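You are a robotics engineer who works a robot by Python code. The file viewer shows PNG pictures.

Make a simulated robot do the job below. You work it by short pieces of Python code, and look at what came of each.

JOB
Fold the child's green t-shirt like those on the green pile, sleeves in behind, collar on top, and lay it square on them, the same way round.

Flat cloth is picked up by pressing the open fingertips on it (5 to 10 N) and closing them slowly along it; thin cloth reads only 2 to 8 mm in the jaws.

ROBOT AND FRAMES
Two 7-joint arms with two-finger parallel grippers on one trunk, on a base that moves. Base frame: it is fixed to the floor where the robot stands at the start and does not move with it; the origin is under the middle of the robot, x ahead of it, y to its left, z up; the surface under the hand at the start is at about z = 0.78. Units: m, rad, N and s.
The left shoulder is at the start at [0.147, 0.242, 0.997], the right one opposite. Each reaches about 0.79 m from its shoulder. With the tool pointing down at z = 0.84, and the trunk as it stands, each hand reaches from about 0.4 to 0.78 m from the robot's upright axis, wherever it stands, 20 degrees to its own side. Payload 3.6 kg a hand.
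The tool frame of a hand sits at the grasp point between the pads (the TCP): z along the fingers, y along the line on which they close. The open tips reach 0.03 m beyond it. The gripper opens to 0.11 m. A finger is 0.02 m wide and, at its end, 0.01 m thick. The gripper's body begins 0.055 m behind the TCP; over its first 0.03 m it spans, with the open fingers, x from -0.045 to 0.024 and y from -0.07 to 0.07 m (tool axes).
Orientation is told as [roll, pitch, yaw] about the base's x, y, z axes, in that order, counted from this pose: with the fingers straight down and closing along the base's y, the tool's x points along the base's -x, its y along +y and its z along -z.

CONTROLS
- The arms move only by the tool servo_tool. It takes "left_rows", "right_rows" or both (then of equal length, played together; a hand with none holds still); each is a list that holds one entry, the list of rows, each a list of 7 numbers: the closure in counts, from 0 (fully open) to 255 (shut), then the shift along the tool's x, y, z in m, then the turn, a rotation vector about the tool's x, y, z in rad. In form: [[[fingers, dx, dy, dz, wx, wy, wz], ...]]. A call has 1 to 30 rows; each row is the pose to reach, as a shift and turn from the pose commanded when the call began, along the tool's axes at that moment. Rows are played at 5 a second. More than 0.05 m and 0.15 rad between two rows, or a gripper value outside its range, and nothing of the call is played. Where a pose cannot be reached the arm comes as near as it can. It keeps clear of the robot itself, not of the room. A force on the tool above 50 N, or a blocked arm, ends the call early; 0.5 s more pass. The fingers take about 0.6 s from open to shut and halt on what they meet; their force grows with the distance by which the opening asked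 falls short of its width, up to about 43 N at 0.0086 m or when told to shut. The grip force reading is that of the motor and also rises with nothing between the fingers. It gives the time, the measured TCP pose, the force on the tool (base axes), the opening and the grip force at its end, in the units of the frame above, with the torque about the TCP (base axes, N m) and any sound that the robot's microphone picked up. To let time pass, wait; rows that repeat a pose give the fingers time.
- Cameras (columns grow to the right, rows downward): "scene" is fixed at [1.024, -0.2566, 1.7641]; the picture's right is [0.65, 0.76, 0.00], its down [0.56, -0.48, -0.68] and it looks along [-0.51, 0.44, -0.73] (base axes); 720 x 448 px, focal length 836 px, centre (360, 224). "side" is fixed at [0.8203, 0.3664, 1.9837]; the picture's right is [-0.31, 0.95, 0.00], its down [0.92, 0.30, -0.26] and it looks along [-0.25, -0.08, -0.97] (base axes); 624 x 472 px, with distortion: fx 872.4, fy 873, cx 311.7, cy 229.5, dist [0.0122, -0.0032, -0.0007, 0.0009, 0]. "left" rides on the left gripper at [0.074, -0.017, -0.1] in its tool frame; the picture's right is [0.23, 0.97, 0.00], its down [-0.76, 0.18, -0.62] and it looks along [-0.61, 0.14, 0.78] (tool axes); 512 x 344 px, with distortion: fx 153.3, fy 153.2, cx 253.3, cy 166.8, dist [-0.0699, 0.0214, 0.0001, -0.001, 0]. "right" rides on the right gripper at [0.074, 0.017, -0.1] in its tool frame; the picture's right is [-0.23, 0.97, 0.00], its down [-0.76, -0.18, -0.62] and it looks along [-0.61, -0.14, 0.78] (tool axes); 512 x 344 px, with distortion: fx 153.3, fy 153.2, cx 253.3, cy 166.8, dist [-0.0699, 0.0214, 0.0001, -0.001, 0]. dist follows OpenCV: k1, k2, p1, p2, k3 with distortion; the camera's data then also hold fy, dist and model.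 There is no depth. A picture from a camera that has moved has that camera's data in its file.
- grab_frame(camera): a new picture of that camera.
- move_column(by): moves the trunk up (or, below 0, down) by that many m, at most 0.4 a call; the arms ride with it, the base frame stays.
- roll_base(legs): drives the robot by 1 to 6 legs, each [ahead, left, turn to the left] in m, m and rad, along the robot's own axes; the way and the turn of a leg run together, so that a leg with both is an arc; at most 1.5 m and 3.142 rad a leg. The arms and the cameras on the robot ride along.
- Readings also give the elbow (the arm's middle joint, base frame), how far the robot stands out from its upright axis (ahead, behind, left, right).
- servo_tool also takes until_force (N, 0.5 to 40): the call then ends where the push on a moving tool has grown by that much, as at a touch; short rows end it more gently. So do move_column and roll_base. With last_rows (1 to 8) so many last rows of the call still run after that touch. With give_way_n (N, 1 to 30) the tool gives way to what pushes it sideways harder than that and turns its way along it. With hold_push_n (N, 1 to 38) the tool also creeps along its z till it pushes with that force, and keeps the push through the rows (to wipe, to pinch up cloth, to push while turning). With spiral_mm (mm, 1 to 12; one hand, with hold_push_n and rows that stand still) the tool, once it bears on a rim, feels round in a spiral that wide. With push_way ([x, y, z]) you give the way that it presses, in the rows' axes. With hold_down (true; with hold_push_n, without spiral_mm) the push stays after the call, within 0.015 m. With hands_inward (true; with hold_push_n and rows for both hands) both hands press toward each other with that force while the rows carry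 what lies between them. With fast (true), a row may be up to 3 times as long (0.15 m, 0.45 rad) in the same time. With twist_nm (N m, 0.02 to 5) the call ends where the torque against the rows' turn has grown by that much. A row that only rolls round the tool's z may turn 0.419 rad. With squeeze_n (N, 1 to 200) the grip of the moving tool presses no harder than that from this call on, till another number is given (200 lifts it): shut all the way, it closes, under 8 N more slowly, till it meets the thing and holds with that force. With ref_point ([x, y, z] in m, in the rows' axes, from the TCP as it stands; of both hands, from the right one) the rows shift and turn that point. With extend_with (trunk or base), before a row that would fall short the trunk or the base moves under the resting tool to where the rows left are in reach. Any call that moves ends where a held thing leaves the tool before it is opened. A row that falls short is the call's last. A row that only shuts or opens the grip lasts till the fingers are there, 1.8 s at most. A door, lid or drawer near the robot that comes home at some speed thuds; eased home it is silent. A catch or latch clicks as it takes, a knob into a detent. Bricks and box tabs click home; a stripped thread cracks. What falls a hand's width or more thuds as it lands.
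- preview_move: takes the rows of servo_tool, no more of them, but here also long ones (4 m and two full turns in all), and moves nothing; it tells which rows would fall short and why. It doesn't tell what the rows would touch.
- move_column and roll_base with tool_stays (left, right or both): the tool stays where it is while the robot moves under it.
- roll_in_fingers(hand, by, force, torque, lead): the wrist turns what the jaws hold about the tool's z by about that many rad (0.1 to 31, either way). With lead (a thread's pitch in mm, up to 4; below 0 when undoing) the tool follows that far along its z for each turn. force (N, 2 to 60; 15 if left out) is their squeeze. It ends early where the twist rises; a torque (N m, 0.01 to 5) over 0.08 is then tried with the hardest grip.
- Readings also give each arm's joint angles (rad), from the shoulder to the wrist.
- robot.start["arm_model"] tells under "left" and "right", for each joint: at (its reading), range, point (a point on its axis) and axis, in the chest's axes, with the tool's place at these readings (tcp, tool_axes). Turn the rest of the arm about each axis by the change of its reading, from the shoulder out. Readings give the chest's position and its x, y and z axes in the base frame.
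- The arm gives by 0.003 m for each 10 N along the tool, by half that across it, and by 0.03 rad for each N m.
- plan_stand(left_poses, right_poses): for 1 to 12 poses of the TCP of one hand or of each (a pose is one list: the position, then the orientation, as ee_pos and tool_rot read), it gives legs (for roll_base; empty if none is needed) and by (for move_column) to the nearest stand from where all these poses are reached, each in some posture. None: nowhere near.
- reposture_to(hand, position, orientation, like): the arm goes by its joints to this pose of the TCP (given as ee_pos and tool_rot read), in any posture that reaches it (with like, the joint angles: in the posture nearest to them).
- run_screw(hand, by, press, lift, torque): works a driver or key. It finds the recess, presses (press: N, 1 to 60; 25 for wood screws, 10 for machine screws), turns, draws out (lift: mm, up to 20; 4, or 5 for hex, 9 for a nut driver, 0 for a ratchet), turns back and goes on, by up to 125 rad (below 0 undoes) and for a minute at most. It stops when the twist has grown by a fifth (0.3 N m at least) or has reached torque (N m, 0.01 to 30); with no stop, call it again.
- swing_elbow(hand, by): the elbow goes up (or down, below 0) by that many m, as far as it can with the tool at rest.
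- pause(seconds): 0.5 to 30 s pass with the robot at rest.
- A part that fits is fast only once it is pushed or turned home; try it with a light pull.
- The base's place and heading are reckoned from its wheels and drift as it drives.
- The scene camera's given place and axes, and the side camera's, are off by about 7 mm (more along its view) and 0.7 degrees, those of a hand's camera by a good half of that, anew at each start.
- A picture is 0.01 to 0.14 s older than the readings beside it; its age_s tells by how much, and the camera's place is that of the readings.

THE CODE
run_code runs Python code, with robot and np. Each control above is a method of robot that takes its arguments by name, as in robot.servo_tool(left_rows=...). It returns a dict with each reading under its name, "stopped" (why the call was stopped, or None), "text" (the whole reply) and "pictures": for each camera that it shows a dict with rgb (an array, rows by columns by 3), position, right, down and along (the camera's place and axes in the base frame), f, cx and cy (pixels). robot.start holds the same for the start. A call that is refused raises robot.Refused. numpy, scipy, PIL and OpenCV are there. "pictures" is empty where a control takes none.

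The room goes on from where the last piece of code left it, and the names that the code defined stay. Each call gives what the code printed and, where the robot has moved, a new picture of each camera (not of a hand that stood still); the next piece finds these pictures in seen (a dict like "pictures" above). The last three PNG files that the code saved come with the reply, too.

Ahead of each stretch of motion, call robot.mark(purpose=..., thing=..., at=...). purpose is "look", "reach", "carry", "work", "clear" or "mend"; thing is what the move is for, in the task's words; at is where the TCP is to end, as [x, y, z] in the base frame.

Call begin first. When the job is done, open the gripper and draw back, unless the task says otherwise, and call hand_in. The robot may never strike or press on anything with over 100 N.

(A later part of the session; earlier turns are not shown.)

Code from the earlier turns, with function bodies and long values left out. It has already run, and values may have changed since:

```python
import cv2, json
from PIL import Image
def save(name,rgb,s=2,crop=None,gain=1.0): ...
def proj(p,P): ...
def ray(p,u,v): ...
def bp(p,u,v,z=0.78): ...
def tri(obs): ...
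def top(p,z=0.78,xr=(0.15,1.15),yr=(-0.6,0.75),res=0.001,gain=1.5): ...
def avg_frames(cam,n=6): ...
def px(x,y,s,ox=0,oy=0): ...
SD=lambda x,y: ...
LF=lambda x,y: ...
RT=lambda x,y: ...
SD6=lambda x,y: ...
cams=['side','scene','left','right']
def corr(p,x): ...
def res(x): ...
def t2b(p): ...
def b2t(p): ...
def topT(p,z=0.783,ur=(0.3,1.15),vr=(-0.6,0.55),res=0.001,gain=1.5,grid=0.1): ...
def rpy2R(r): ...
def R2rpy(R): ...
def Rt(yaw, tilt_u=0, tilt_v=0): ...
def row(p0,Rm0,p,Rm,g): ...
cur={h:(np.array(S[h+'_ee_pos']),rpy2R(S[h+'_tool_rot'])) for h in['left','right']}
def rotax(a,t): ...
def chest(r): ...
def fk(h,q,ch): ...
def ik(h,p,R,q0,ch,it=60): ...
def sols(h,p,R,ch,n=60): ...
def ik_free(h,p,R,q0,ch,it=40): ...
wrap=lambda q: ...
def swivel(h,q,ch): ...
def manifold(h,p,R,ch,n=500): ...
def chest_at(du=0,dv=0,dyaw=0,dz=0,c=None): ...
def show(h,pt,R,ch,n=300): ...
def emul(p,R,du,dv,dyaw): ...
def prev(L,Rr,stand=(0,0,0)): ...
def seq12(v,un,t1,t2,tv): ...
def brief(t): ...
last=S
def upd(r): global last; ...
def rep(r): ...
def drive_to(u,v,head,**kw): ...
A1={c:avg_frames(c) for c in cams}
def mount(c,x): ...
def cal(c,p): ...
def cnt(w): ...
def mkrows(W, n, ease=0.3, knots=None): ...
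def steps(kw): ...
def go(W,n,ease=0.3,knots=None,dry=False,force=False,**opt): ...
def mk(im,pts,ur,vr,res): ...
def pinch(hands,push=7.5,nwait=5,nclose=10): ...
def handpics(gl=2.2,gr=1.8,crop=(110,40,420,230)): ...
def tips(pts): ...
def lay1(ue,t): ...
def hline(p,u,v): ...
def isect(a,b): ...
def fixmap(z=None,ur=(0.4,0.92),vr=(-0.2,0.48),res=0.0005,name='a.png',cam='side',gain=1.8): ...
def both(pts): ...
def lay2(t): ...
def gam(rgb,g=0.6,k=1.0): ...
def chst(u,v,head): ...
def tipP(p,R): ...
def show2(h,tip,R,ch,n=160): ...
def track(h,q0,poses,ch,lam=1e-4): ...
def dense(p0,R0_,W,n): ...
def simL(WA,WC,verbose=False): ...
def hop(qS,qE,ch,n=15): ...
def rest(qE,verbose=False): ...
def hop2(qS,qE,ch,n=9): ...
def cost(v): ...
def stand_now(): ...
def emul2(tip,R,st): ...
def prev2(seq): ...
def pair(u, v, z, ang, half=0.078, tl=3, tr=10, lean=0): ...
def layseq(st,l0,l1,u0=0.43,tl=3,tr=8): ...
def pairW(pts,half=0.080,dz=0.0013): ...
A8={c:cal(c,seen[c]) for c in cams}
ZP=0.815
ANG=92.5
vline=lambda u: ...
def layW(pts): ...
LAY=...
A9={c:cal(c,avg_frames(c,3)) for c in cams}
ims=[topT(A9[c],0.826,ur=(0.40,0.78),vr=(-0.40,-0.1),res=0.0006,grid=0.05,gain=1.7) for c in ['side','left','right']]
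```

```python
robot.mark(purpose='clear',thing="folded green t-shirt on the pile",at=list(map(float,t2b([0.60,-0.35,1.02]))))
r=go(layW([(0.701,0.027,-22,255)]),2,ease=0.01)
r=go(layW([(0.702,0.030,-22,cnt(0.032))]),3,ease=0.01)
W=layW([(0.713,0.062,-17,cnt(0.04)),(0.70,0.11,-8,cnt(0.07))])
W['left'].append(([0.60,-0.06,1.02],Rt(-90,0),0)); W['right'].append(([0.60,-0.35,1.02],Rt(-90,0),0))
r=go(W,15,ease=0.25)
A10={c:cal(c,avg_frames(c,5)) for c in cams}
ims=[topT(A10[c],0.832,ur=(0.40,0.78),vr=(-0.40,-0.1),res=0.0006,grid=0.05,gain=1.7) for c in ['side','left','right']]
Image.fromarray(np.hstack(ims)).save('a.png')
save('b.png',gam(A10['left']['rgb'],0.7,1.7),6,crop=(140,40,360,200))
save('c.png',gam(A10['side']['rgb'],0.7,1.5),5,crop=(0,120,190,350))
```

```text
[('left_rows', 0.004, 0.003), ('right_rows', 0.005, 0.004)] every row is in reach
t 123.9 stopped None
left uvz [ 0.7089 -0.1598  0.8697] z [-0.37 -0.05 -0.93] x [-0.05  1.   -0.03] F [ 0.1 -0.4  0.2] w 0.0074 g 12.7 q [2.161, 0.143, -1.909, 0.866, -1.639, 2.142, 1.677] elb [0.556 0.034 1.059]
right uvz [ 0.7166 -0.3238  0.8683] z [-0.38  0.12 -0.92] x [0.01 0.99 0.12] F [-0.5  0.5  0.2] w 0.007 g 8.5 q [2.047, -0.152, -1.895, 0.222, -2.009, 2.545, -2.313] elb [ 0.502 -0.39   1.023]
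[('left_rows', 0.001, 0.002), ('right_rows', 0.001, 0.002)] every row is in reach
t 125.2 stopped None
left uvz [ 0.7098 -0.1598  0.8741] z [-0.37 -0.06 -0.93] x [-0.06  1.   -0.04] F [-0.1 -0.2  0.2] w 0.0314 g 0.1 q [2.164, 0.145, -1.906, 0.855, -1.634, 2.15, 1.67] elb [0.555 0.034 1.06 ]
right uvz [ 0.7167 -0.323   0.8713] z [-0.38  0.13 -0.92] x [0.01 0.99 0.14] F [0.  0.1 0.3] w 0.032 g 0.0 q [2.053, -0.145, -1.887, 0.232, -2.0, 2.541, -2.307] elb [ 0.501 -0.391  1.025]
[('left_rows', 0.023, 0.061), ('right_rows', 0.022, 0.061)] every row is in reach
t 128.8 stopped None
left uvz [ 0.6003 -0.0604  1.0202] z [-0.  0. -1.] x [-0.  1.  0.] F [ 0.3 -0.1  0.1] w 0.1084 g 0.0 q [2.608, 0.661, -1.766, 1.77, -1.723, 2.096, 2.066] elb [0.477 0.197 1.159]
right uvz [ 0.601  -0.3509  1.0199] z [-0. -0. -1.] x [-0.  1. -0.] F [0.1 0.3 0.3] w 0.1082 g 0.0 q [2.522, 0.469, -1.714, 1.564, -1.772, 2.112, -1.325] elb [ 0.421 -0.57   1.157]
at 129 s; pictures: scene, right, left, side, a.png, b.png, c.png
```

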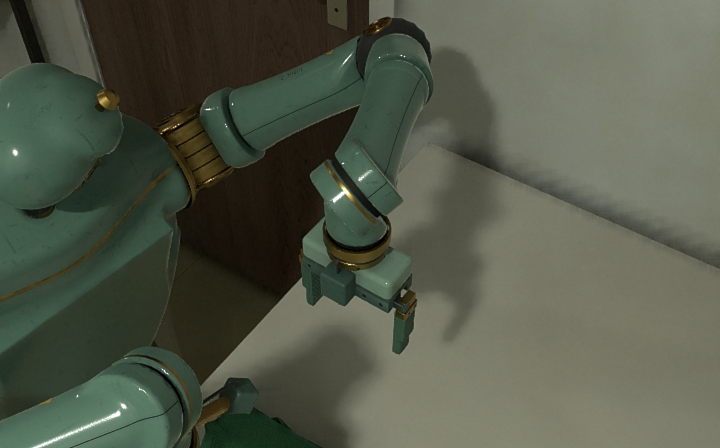

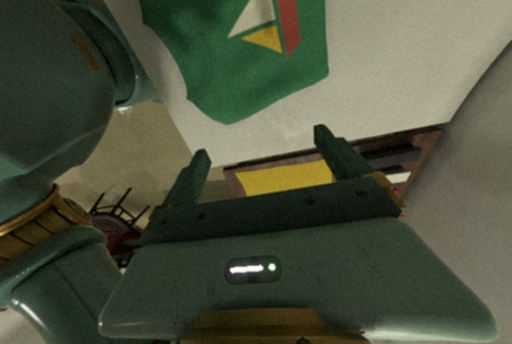

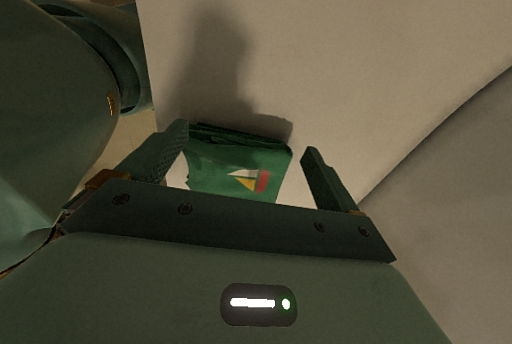

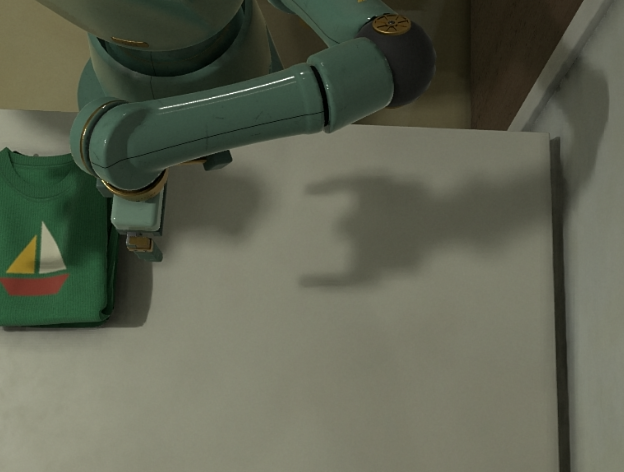

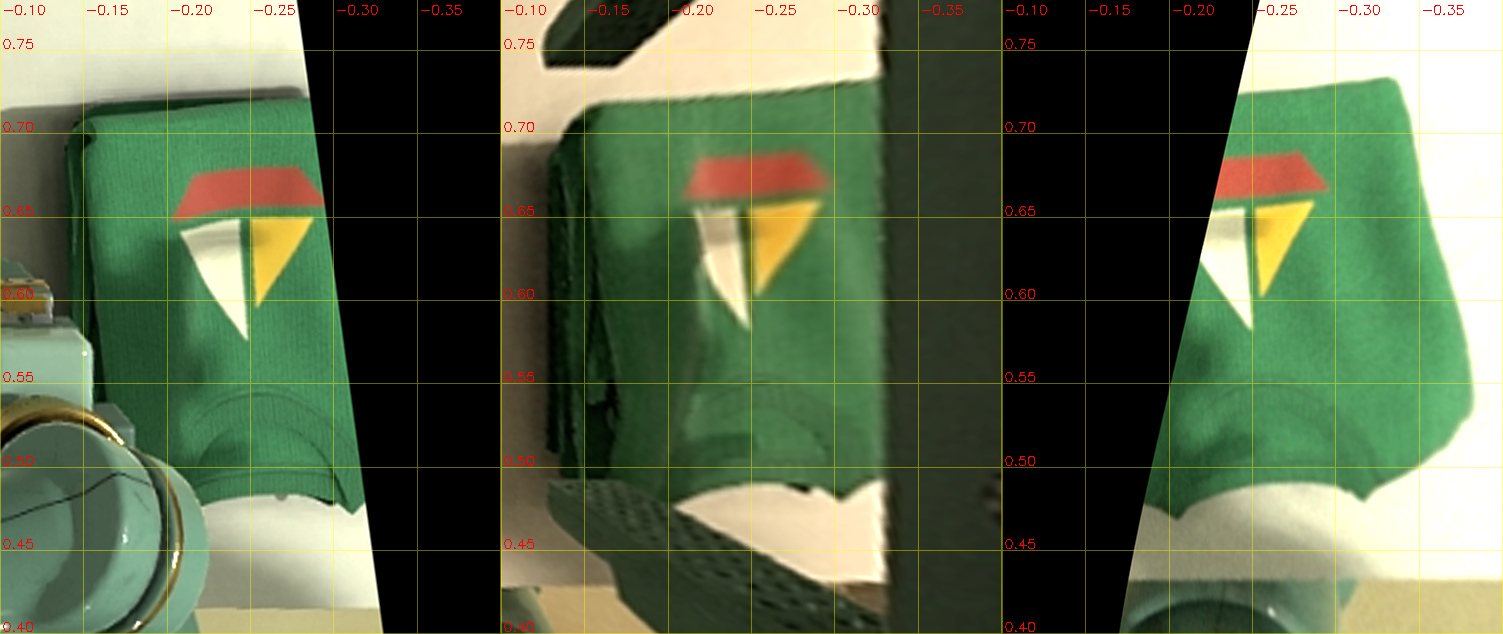

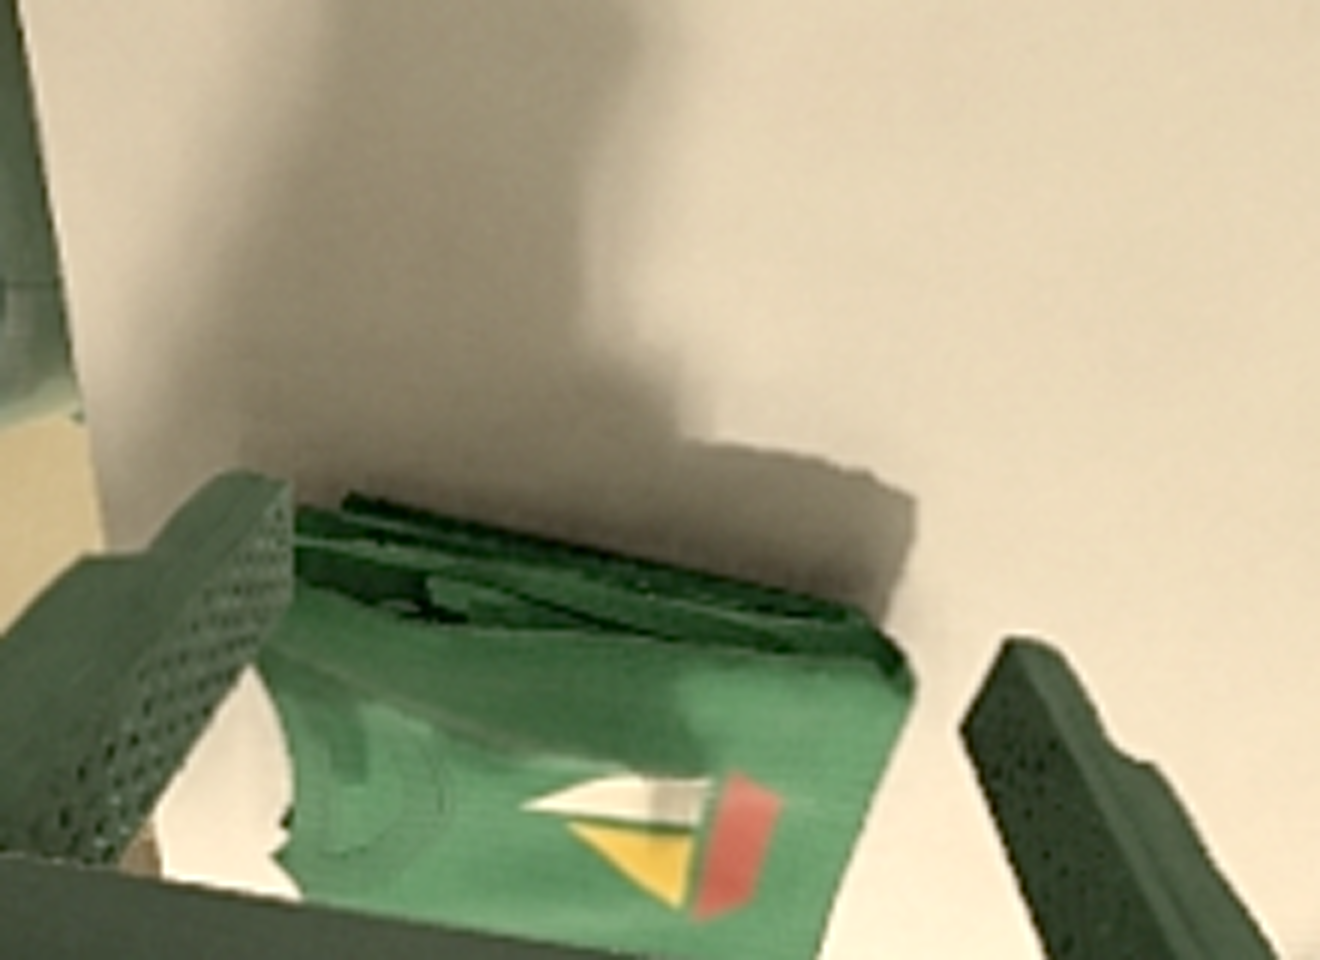

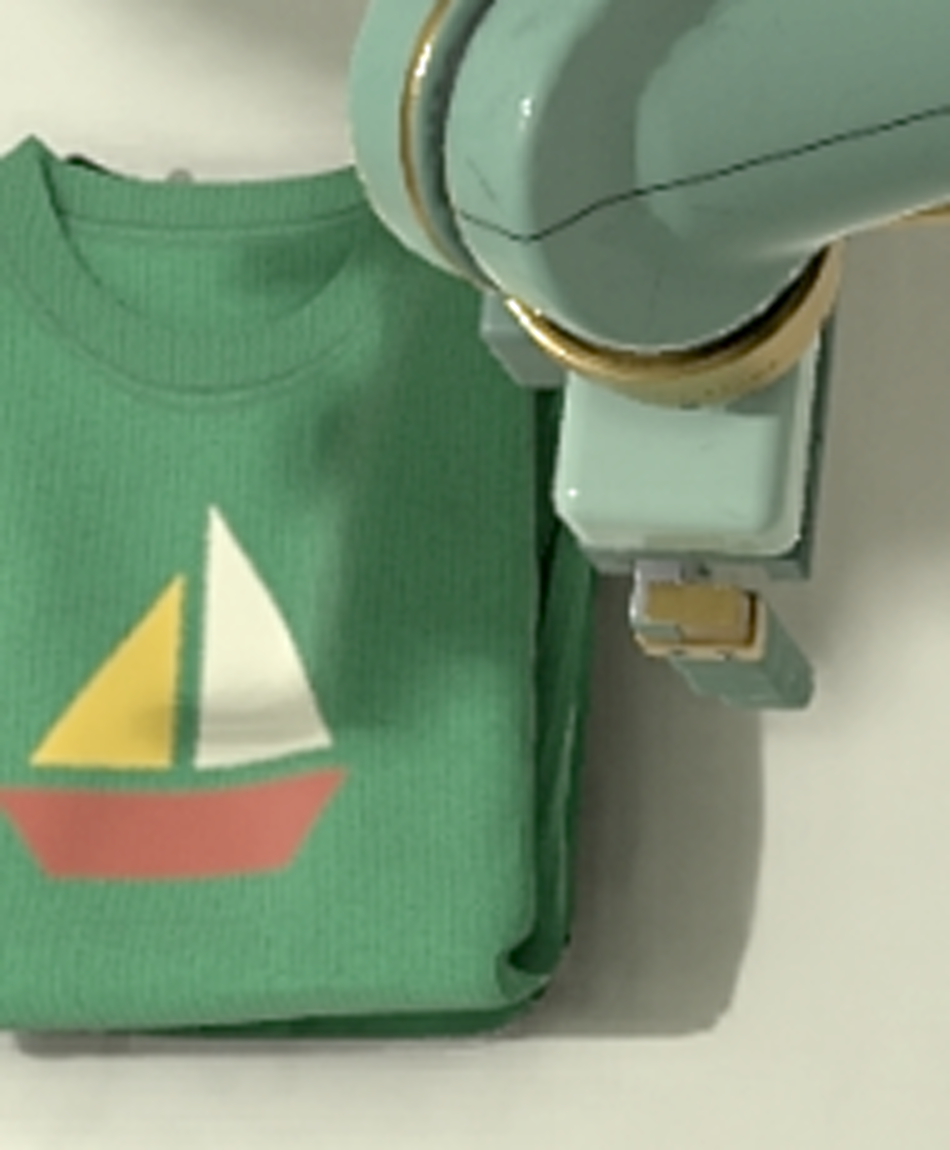

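```python
A10={c:cal(c,avg_frames(c,12)) for c in cams}
save('a.png',gam(A10['right']['rgb'],0.7,1.9),6,crop=(120,0,350,140))
save('b.png',gam(A10['left']['rgb'],0.55,2.2),11,crop=(175,110,305,210))
ur=(0.42,0.78);vr=(-0.42,-0.1)
old=topT(cal('right',A1['right']),0.816,ur=ur,vr=vr,res=0.0005,grid=0,gain=1.5)
m=((old[...,1].astype(int)-old[...,0]>25)|((old[...,0].astype(int)-old[...,2]>70))).astype(np.uint8)
m=cv2.morphologyEx(m,cv2.MORPH_OPEN,np.ones((5,5)));cs,_=cv2.findContours(m,cv2.RETR_EXTERNAL,cv2.CHAIN_APPROX_NONE);PC=max(cs,key=cv2.contourArea)
ims=[]
for c,z in(('side',0.838),('right',0.838)):
    im=topT(A10[c],z,ur=ur,vr=vr,res=0.0005,grid=0.05,gain=1.7);cv2.drawContours(im,[PC+(np.array([-2,-6]) if c=='right' else 0)],-1,(255,0,255),1);ims.append(im)
Image.fromarray(np.hstack(ims)).save('c.png')
```

```text
at 129 s; pictures: a.png, b.png, c.png
```

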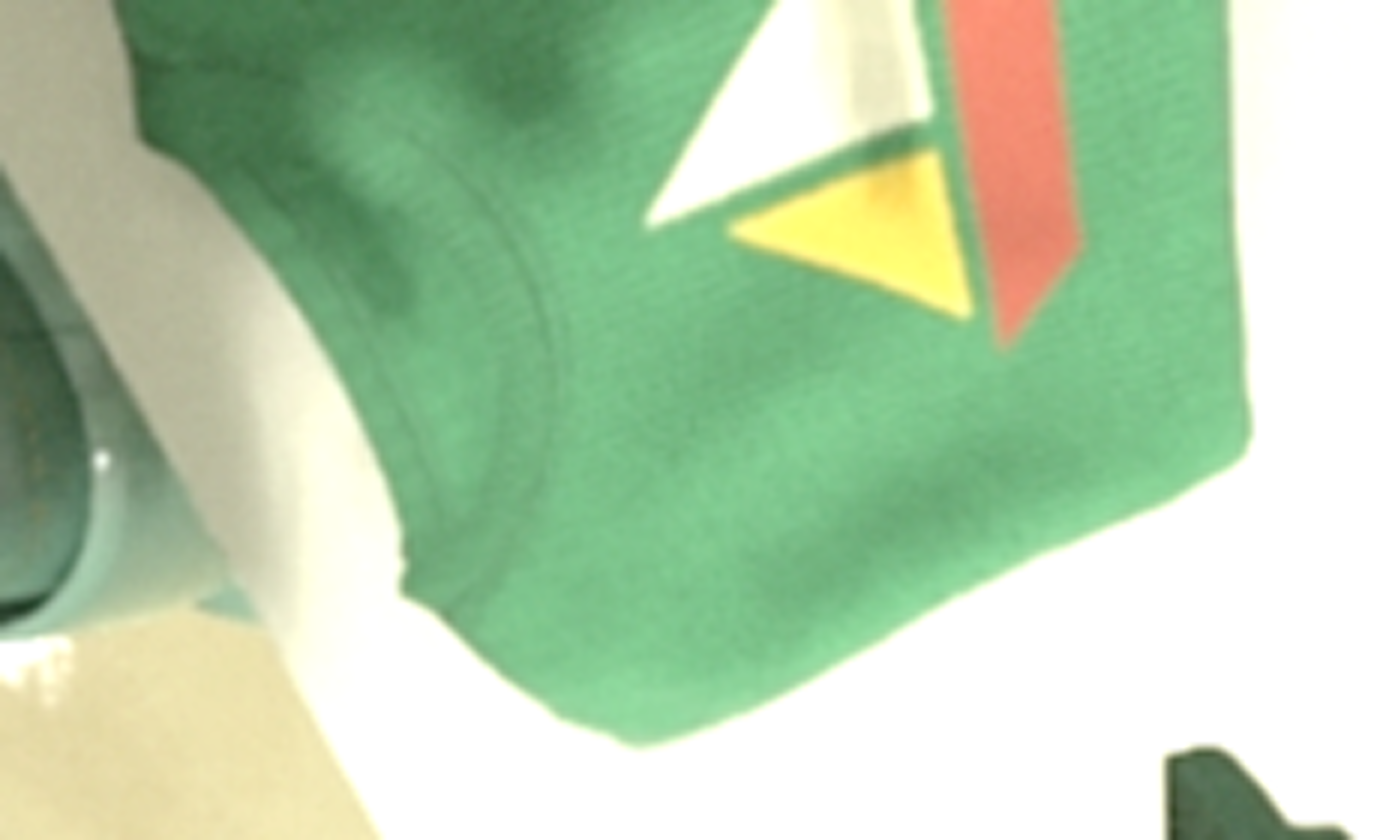

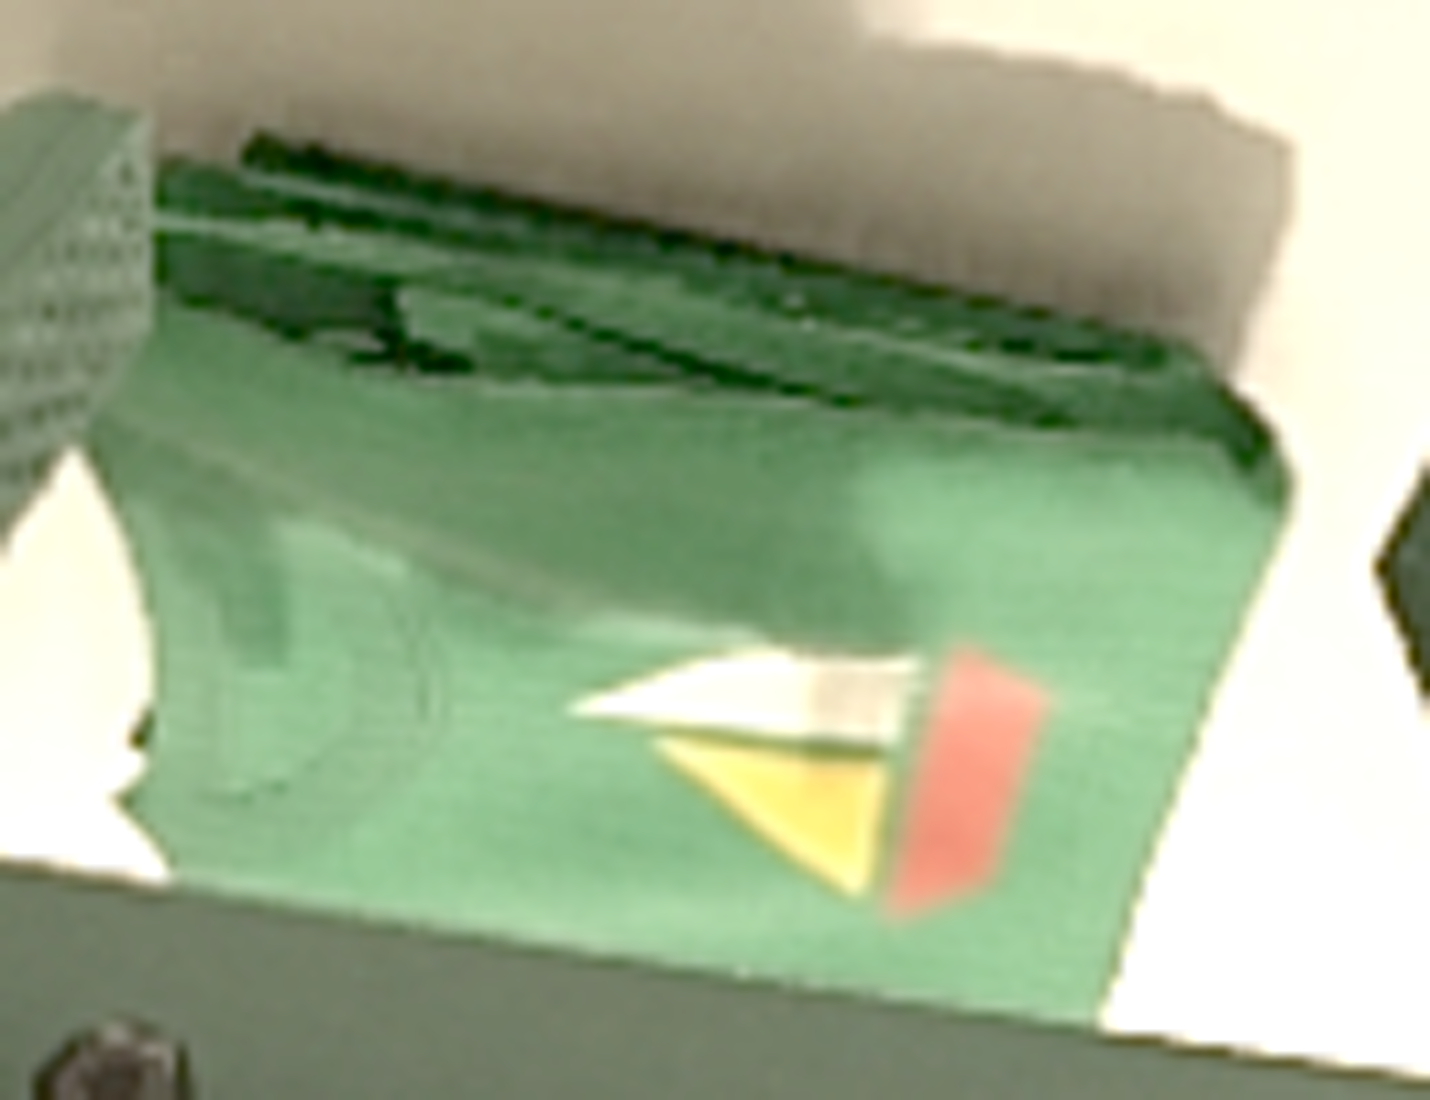

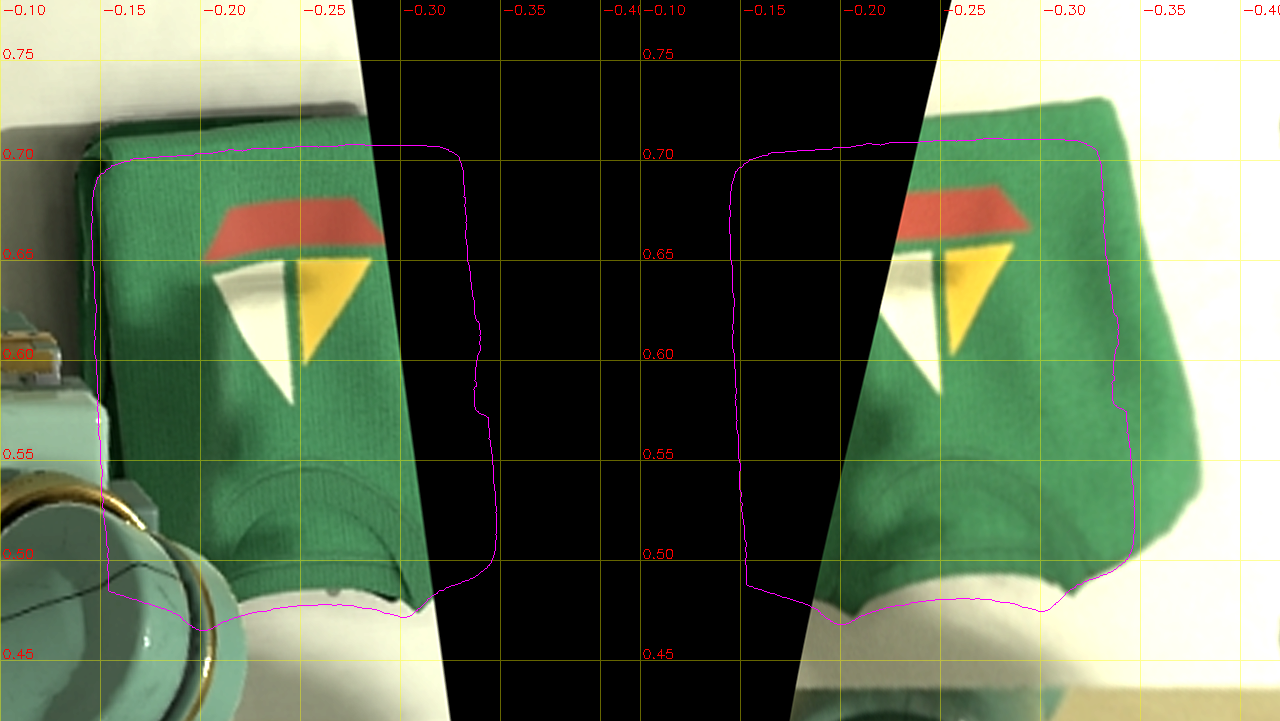

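```python
S5=lambda x,y:px(x,y,5,0,120);L11=lambda x,y:px(x,y,11,175,110);R6=lambda x,y:px(x,y,6,120,0)
ob=dict(sailtip=[('side',*S5(212,505)),('left',*L11(565,712)),('right',*R6(647,228))],
 ytip=[('side',*S5(184,572)),('left',*L11(650,740)),('right',*R6(725,234))],
 ycorner=[('side',*S5(30,765)),('left',*L11(862,897)),('right',*R6(973,318))],
 wcorner=[('side',*S5(334,745)),('left',*L11(925,658))],
 hullL=[('side',*S5(347,770)),('left',*L11(955,645))],
 hullR=[('left',*L11(885,918)),('right',*R6(1005,352))],
 hullRb=[('side',*S5(48,877)),('left',*L11(992,880)),('right',*R6(1083,248))],
 collarR=[('side',*S5(32,134)),('left',*L11(110,800)),('right',*R6(401,592))])
for n,o in ob.items():
    X,e=tri([(A10[c],u,v) for c,u,v in o]);print(n,b2t(X).round(3),np.round(e,4))
# the right edge: earlier view (still held) against the present one
for z in(0.82,0.835,0.85): print(z,'corner',b2t(bp(A10['right'],*R6(640,746),z)).round(3),'earlier',b2t(bp(A9['right'],*px(510,705,4,60,0),z)).round(3))
X,e=tri([(A10['right'],*R6(640,746)),(A9['right'],*px(500,704,4,60,0))]);print(b2t(X).round(3),e)
print(b2t(A10['right']['position']),b2t(A9['right']['position']))
save('a.png',gam(A10['scene']['rgb'],0.6,2.0),9,crop=(190,385,340,448))
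```

```text
sailtip [ 0.58  -0.249  0.833] [0.004  0.0014 0.0028]
ytip [ 0.599 -0.254  0.832] [0.0042 0.0022 0.0026]
ycorner [ 0.656 -0.285  0.841] [0.0042 0.0025 0.0031]
wcorner [ 0.648 -0.198  0.856] [0.0025 0.0025]
hullL [ 0.654 -0.195  0.854] [0.0021 0.0021]
hullR [ 0.667 -0.297  0.834] [0.0001 0.0001]
hullRb [ 0.686 -0.276  0.838] [0.0043 0.0033 0.003 ]
collarR [ 0.472 -0.317  0.819] [0.0051 0.0026 0.0026]
0.82 corner [ 0.532 -0.386  0.82 ] earlier [ 0.554 -0.386  0.82 ]
0.835 corner [ 0.536 -0.38   0.835] earlier [ 0.577 -0.372  0.835]
0.85 corner [ 0.541 -0.375  0.85 ] earlier [ 0.6   -0.359  0.85 ]
[ 0.53  -0.393  0.809] [np.float64(0.003052957981227352), np.float64(0.003052957981227408)]
[ 0.6166952  -0.27298039  1.12679956] [ 0.76789849 -0.2592408   0.96039311]
at 129 s; pictures: a.png
```

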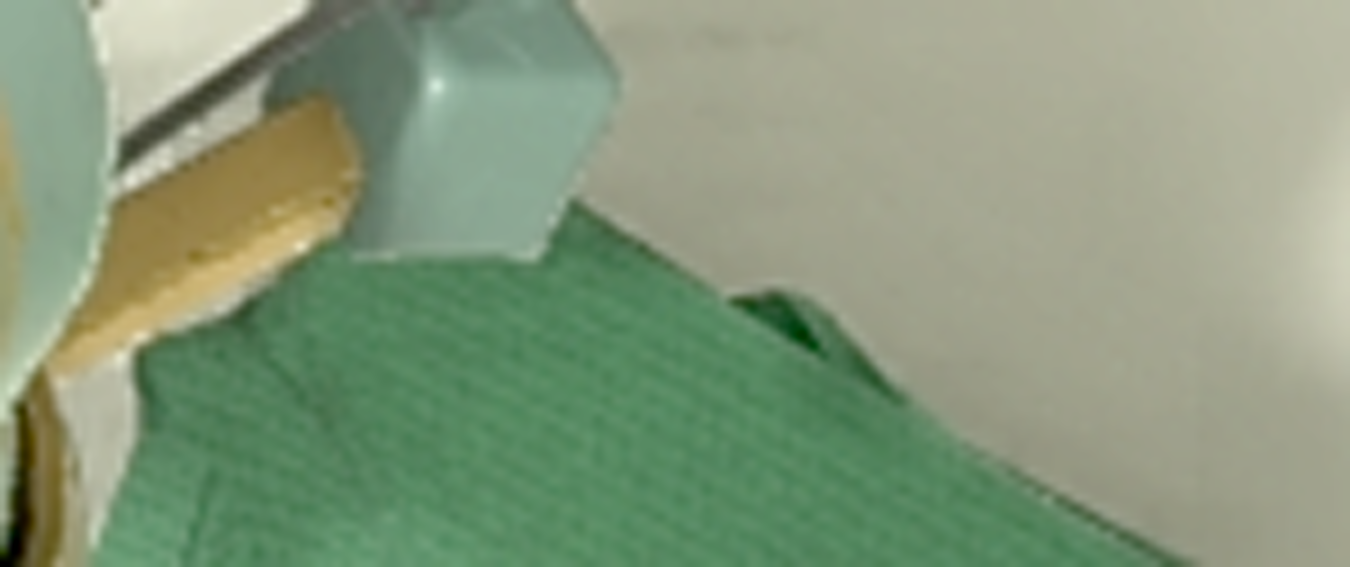

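```python
Rm=Rt(-270,0,32)
W={'right':[([0.585,-0.45,0.98],Rt(-170,0,8),0),(tipP([0.56,-0.46,0.865],Rm),Rm,0)]}
ch=chest(last);p,R,_,_=fk('right',last['right_joint angles'],ch)
Q,E=track('right',last['right_joint angles'],dense(b2t(p),R,[w[:2] for w in W['right']],16)[0],ch)
print(Q[-1].round(2),np.array([b2t(fk('right',q,ch)[2][3]) for q in Q[::3]]).round(2).tolist(),E.max())
robot.mark(purpose='mend',thing="folded green t-shirt: tuck in the overhanging shoulder",at=list(map(float,t2b([0.55,-0.38,0.85]))))
r=go(W,27,ease=0.12)
A11=cal('right',avg_frames('right',14))
save('a.png',gam(A11['rgb'],0.7,1.5),6,crop=(150,60,390,215))
```

```text
[ 1.95  1.15 -1.42  1.88 -1.57  1.68  1.67] [[0.41, -0.59, 1.15], [0.39, -0.63, 1.13], [0.37, -0.66, 1.1], [0.37, -0.68, 1.07], [0.34, -0.7, 1.03], [0.31, -0.72, 1.01]] 7.605319086732101e-06
[('right_rows', 0.012, 0.13)] right hand would fall short: row 27 (row 27: joint 7 at its end (1 is at the shoulder); short by 0.001 m and 1.274 rad; another posture of the arm reaches the last pose; with extend_with the robot looks for a place from which the rows are in reach)
Traceback (most recent call last):
  File "code62", line 8, in <module>
    r=go(W,27,ease=0.12)
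  File "code13", line 32, in go
    if 'every row is in reach' not in t and not force: raise RuntimeError('not played')
                                                       ^^^^^^^^^^^^^^^^^^^^^^^^^^^^^^^^
RuntimeError: not played
at 129 s; pictures: scene, side
```

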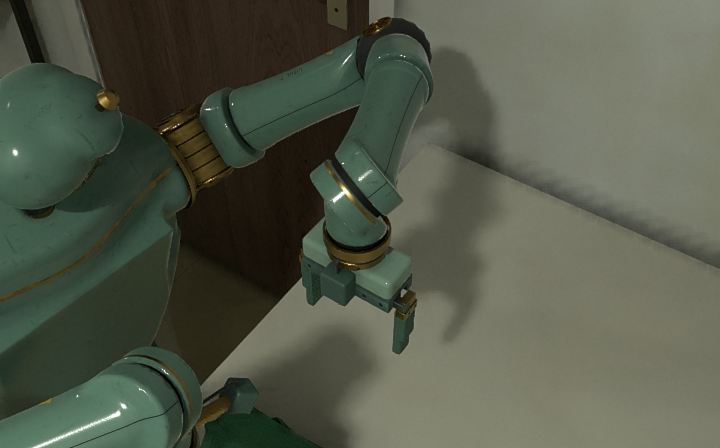

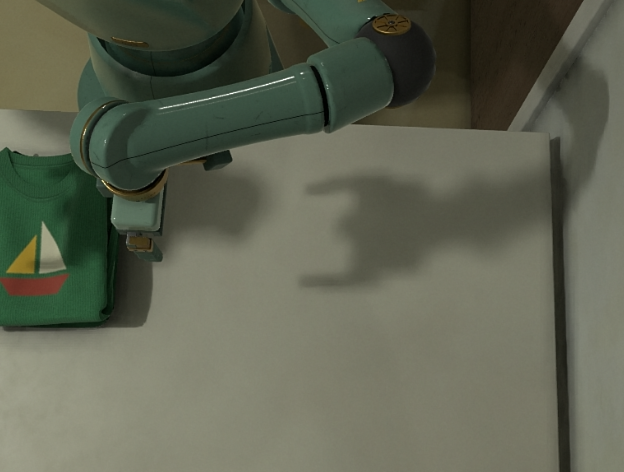

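```python
_mk=mkrows
def mkrows(W,n,ease=0.3,knots=None):
    out,ab=_mk(W,n,ease,knots)
    for k,v in out.items():
        pr=np.zeros(3)
        for rw in v[0]:
            rv=np.array(rw[4:])
            if np.linalg.norm(rv-pr)>2: rv=rv*(1-2*np.pi/np.linalg.norm(rv)); rw[4:]=list(map(float,rv))
            pr=rv
    return out,ab
r=go(W,27,ease=0.12)
A11=cal('right',avg_frames('right',14))
save('a.png',gam(A11['rgb'],0.7,1.5),6,crop=(150,60,390,215))
```

```text
[('right_rows', 0.012, 0.13)] every row is in reach
t 135.3 stopped None
left uvz [ 0.6003 -0.0604  1.0201] z [-0.  0. -1.] x [-0.  1.  0.] F [ 0.3 -0.1  0.2] w 0.1084 g 0.1 q [2.608, 0.661, -1.766, 1.77, -1.723, 2.096, 2.066] elb [0.477 0.197 1.159]
right uvz [ 0.5587 -0.4755  0.891 ] z [ 0.    0.53 -0.85] x [-0.   -0.85 -0.53] F [0.1 0.3 0. ] w 0.1082 g 0.1 q [1.923, 1.157, -1.386, 1.89, -1.58, 1.688, 1.679] elb [ 0.309 -0.718  1.003]
at 135 s; pictures: scene, right, side, a.png
```

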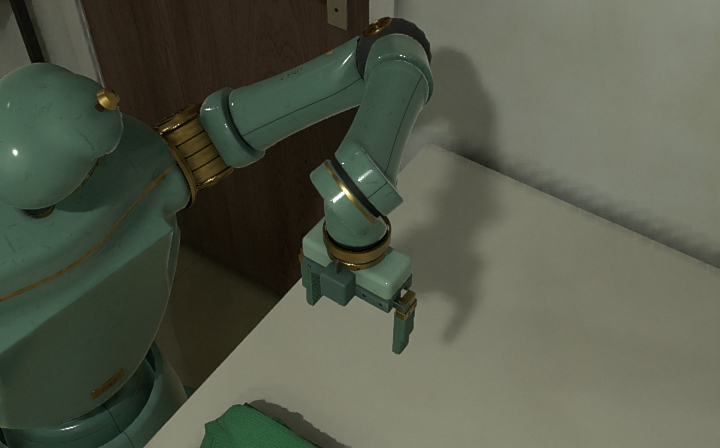

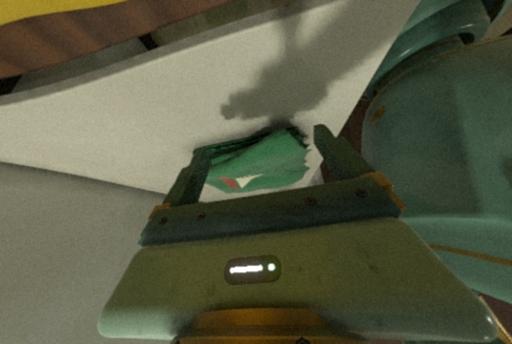

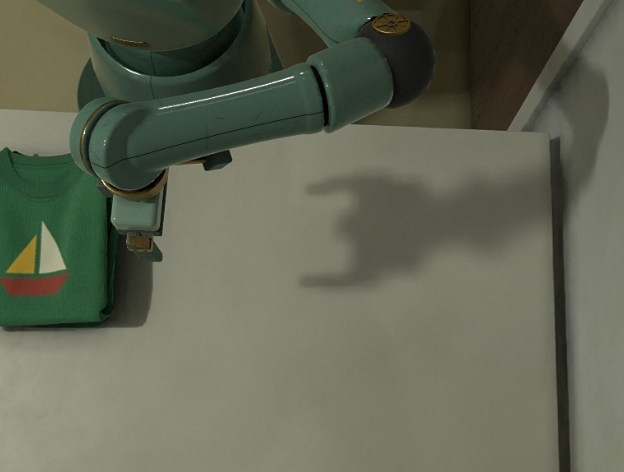

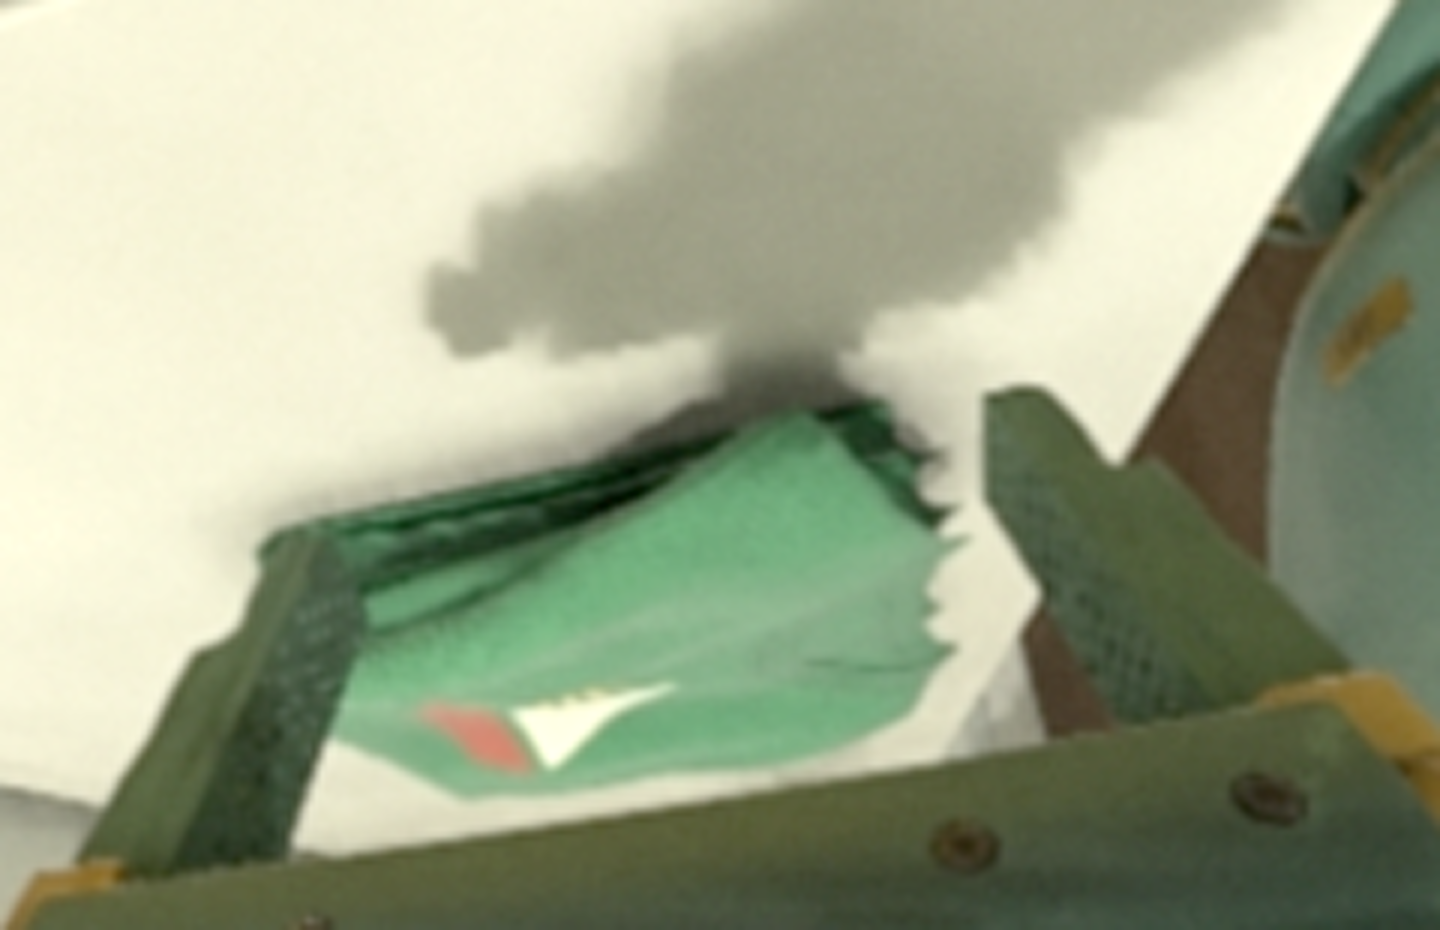

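```python
A11=cal('right',avg_frames('right',30))
im=A11['rgb'].astype(np.float32);im=np.clip(im+1.2*(im-cv2.GaussianBlur(im,(0,0),1.2)),0,255)
im=cv2.resize(gam(im,0.6,1.6)[110:205,180:330],None,fx=10,fy=10,interpolation=cv2.INTER_CUBIC)[::-1,::-1]
Image.fromarray(im).save('a.png')
N6=lambda x,y:px(x,y,6,150,60)
for n,o in dict(corner=[(A11,*N6(803,411)),(A10['right'],*R6(640,746))],collarR=[(A11,*N6(970,538)),(A10['right'],*R6(401,592)),(A10['side'],*S5(32,134))],sailtip=[(A11,*N6(680,685)),(A10['right'],*R6(647,228))],collarL=[(A11,*N6(956,650)),(A10['right'],*R6(140,140))]).items():
    X,e=tri(o);print(n,b2t(X).round(3),np.round(e,4))
for n,(x_,y_) in dict(pile_bottom_near=(880,402),pile_bottom_mid=(600,455),pile_bottom_far=(330,512)).items(): print(n,b2t(bp(A11,*N6(x_,y_),0.785)).round(3))
print(b2t(A11['position']))
```

```text
corner [ 0.524 -0.39   0.81 ] [0.005 0.005]
collarR [ 0.471 -0.316  0.822] [0.0022 0.005  0.0031]
sailtip [ 0.579 -0.25   0.834] [0.0041 0.0041]
collarL [ 0.462 -0.204  0.826] [0.0035 0.0035]
pile_bottom_near [ 0.491 -0.344  0.785]
pile_bottom_mid [ 0.579 -0.348  0.785]
pile_bottom_far [ 0.671 -0.349  0.785]
[ 0.54233041 -0.59721043  0.9409099 ]
at 135 s; pictures: a.png
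```

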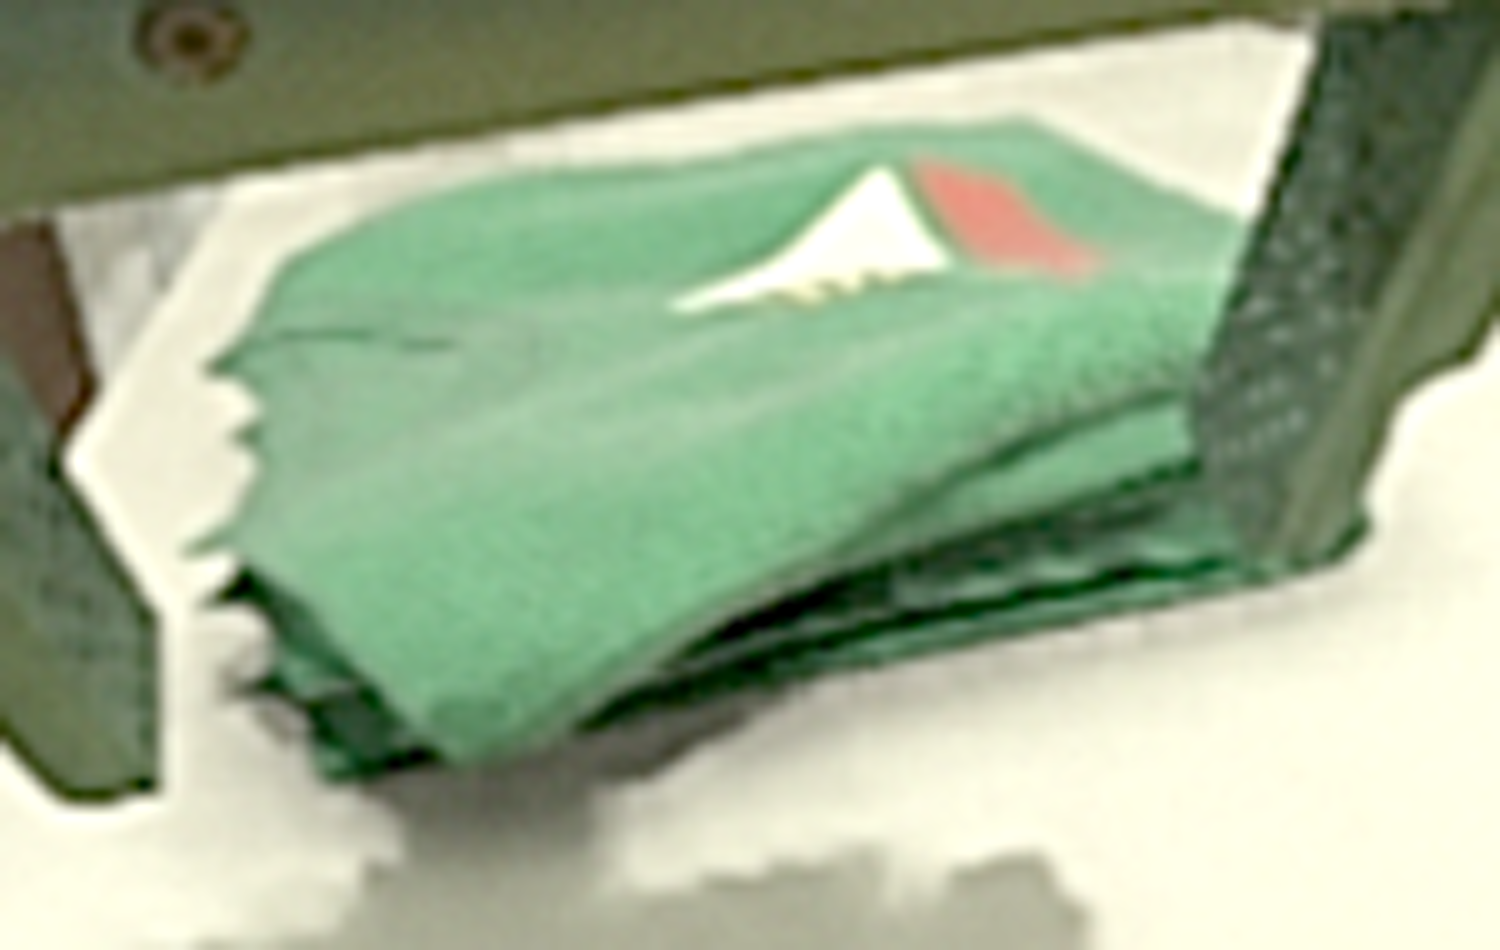

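```python
import inspect
P={c:cal(c,avg_frames(c,6)) for c in ('side','scene','right','left')}
im=topT(P['side'],z=0.82,ur=(0.42,0.78),vr=(-0.46,-0.08),res=0.0005,grid=0.05,gain=1.6)
Image.fromarray(im).save('a.png')
im=topT(P['scene'],z=0.82,ur=(0.42,0.78),vr=(-0.46,-0.08),res=0.0005,grid=0.05,gain=1.6)
Image.fromarray(im).save('b.png')
save('c.png',P['right']['rgb'],3,gain=1.3)
```

```text
at 135 s; pictures: a.png, b.png, c.png
```

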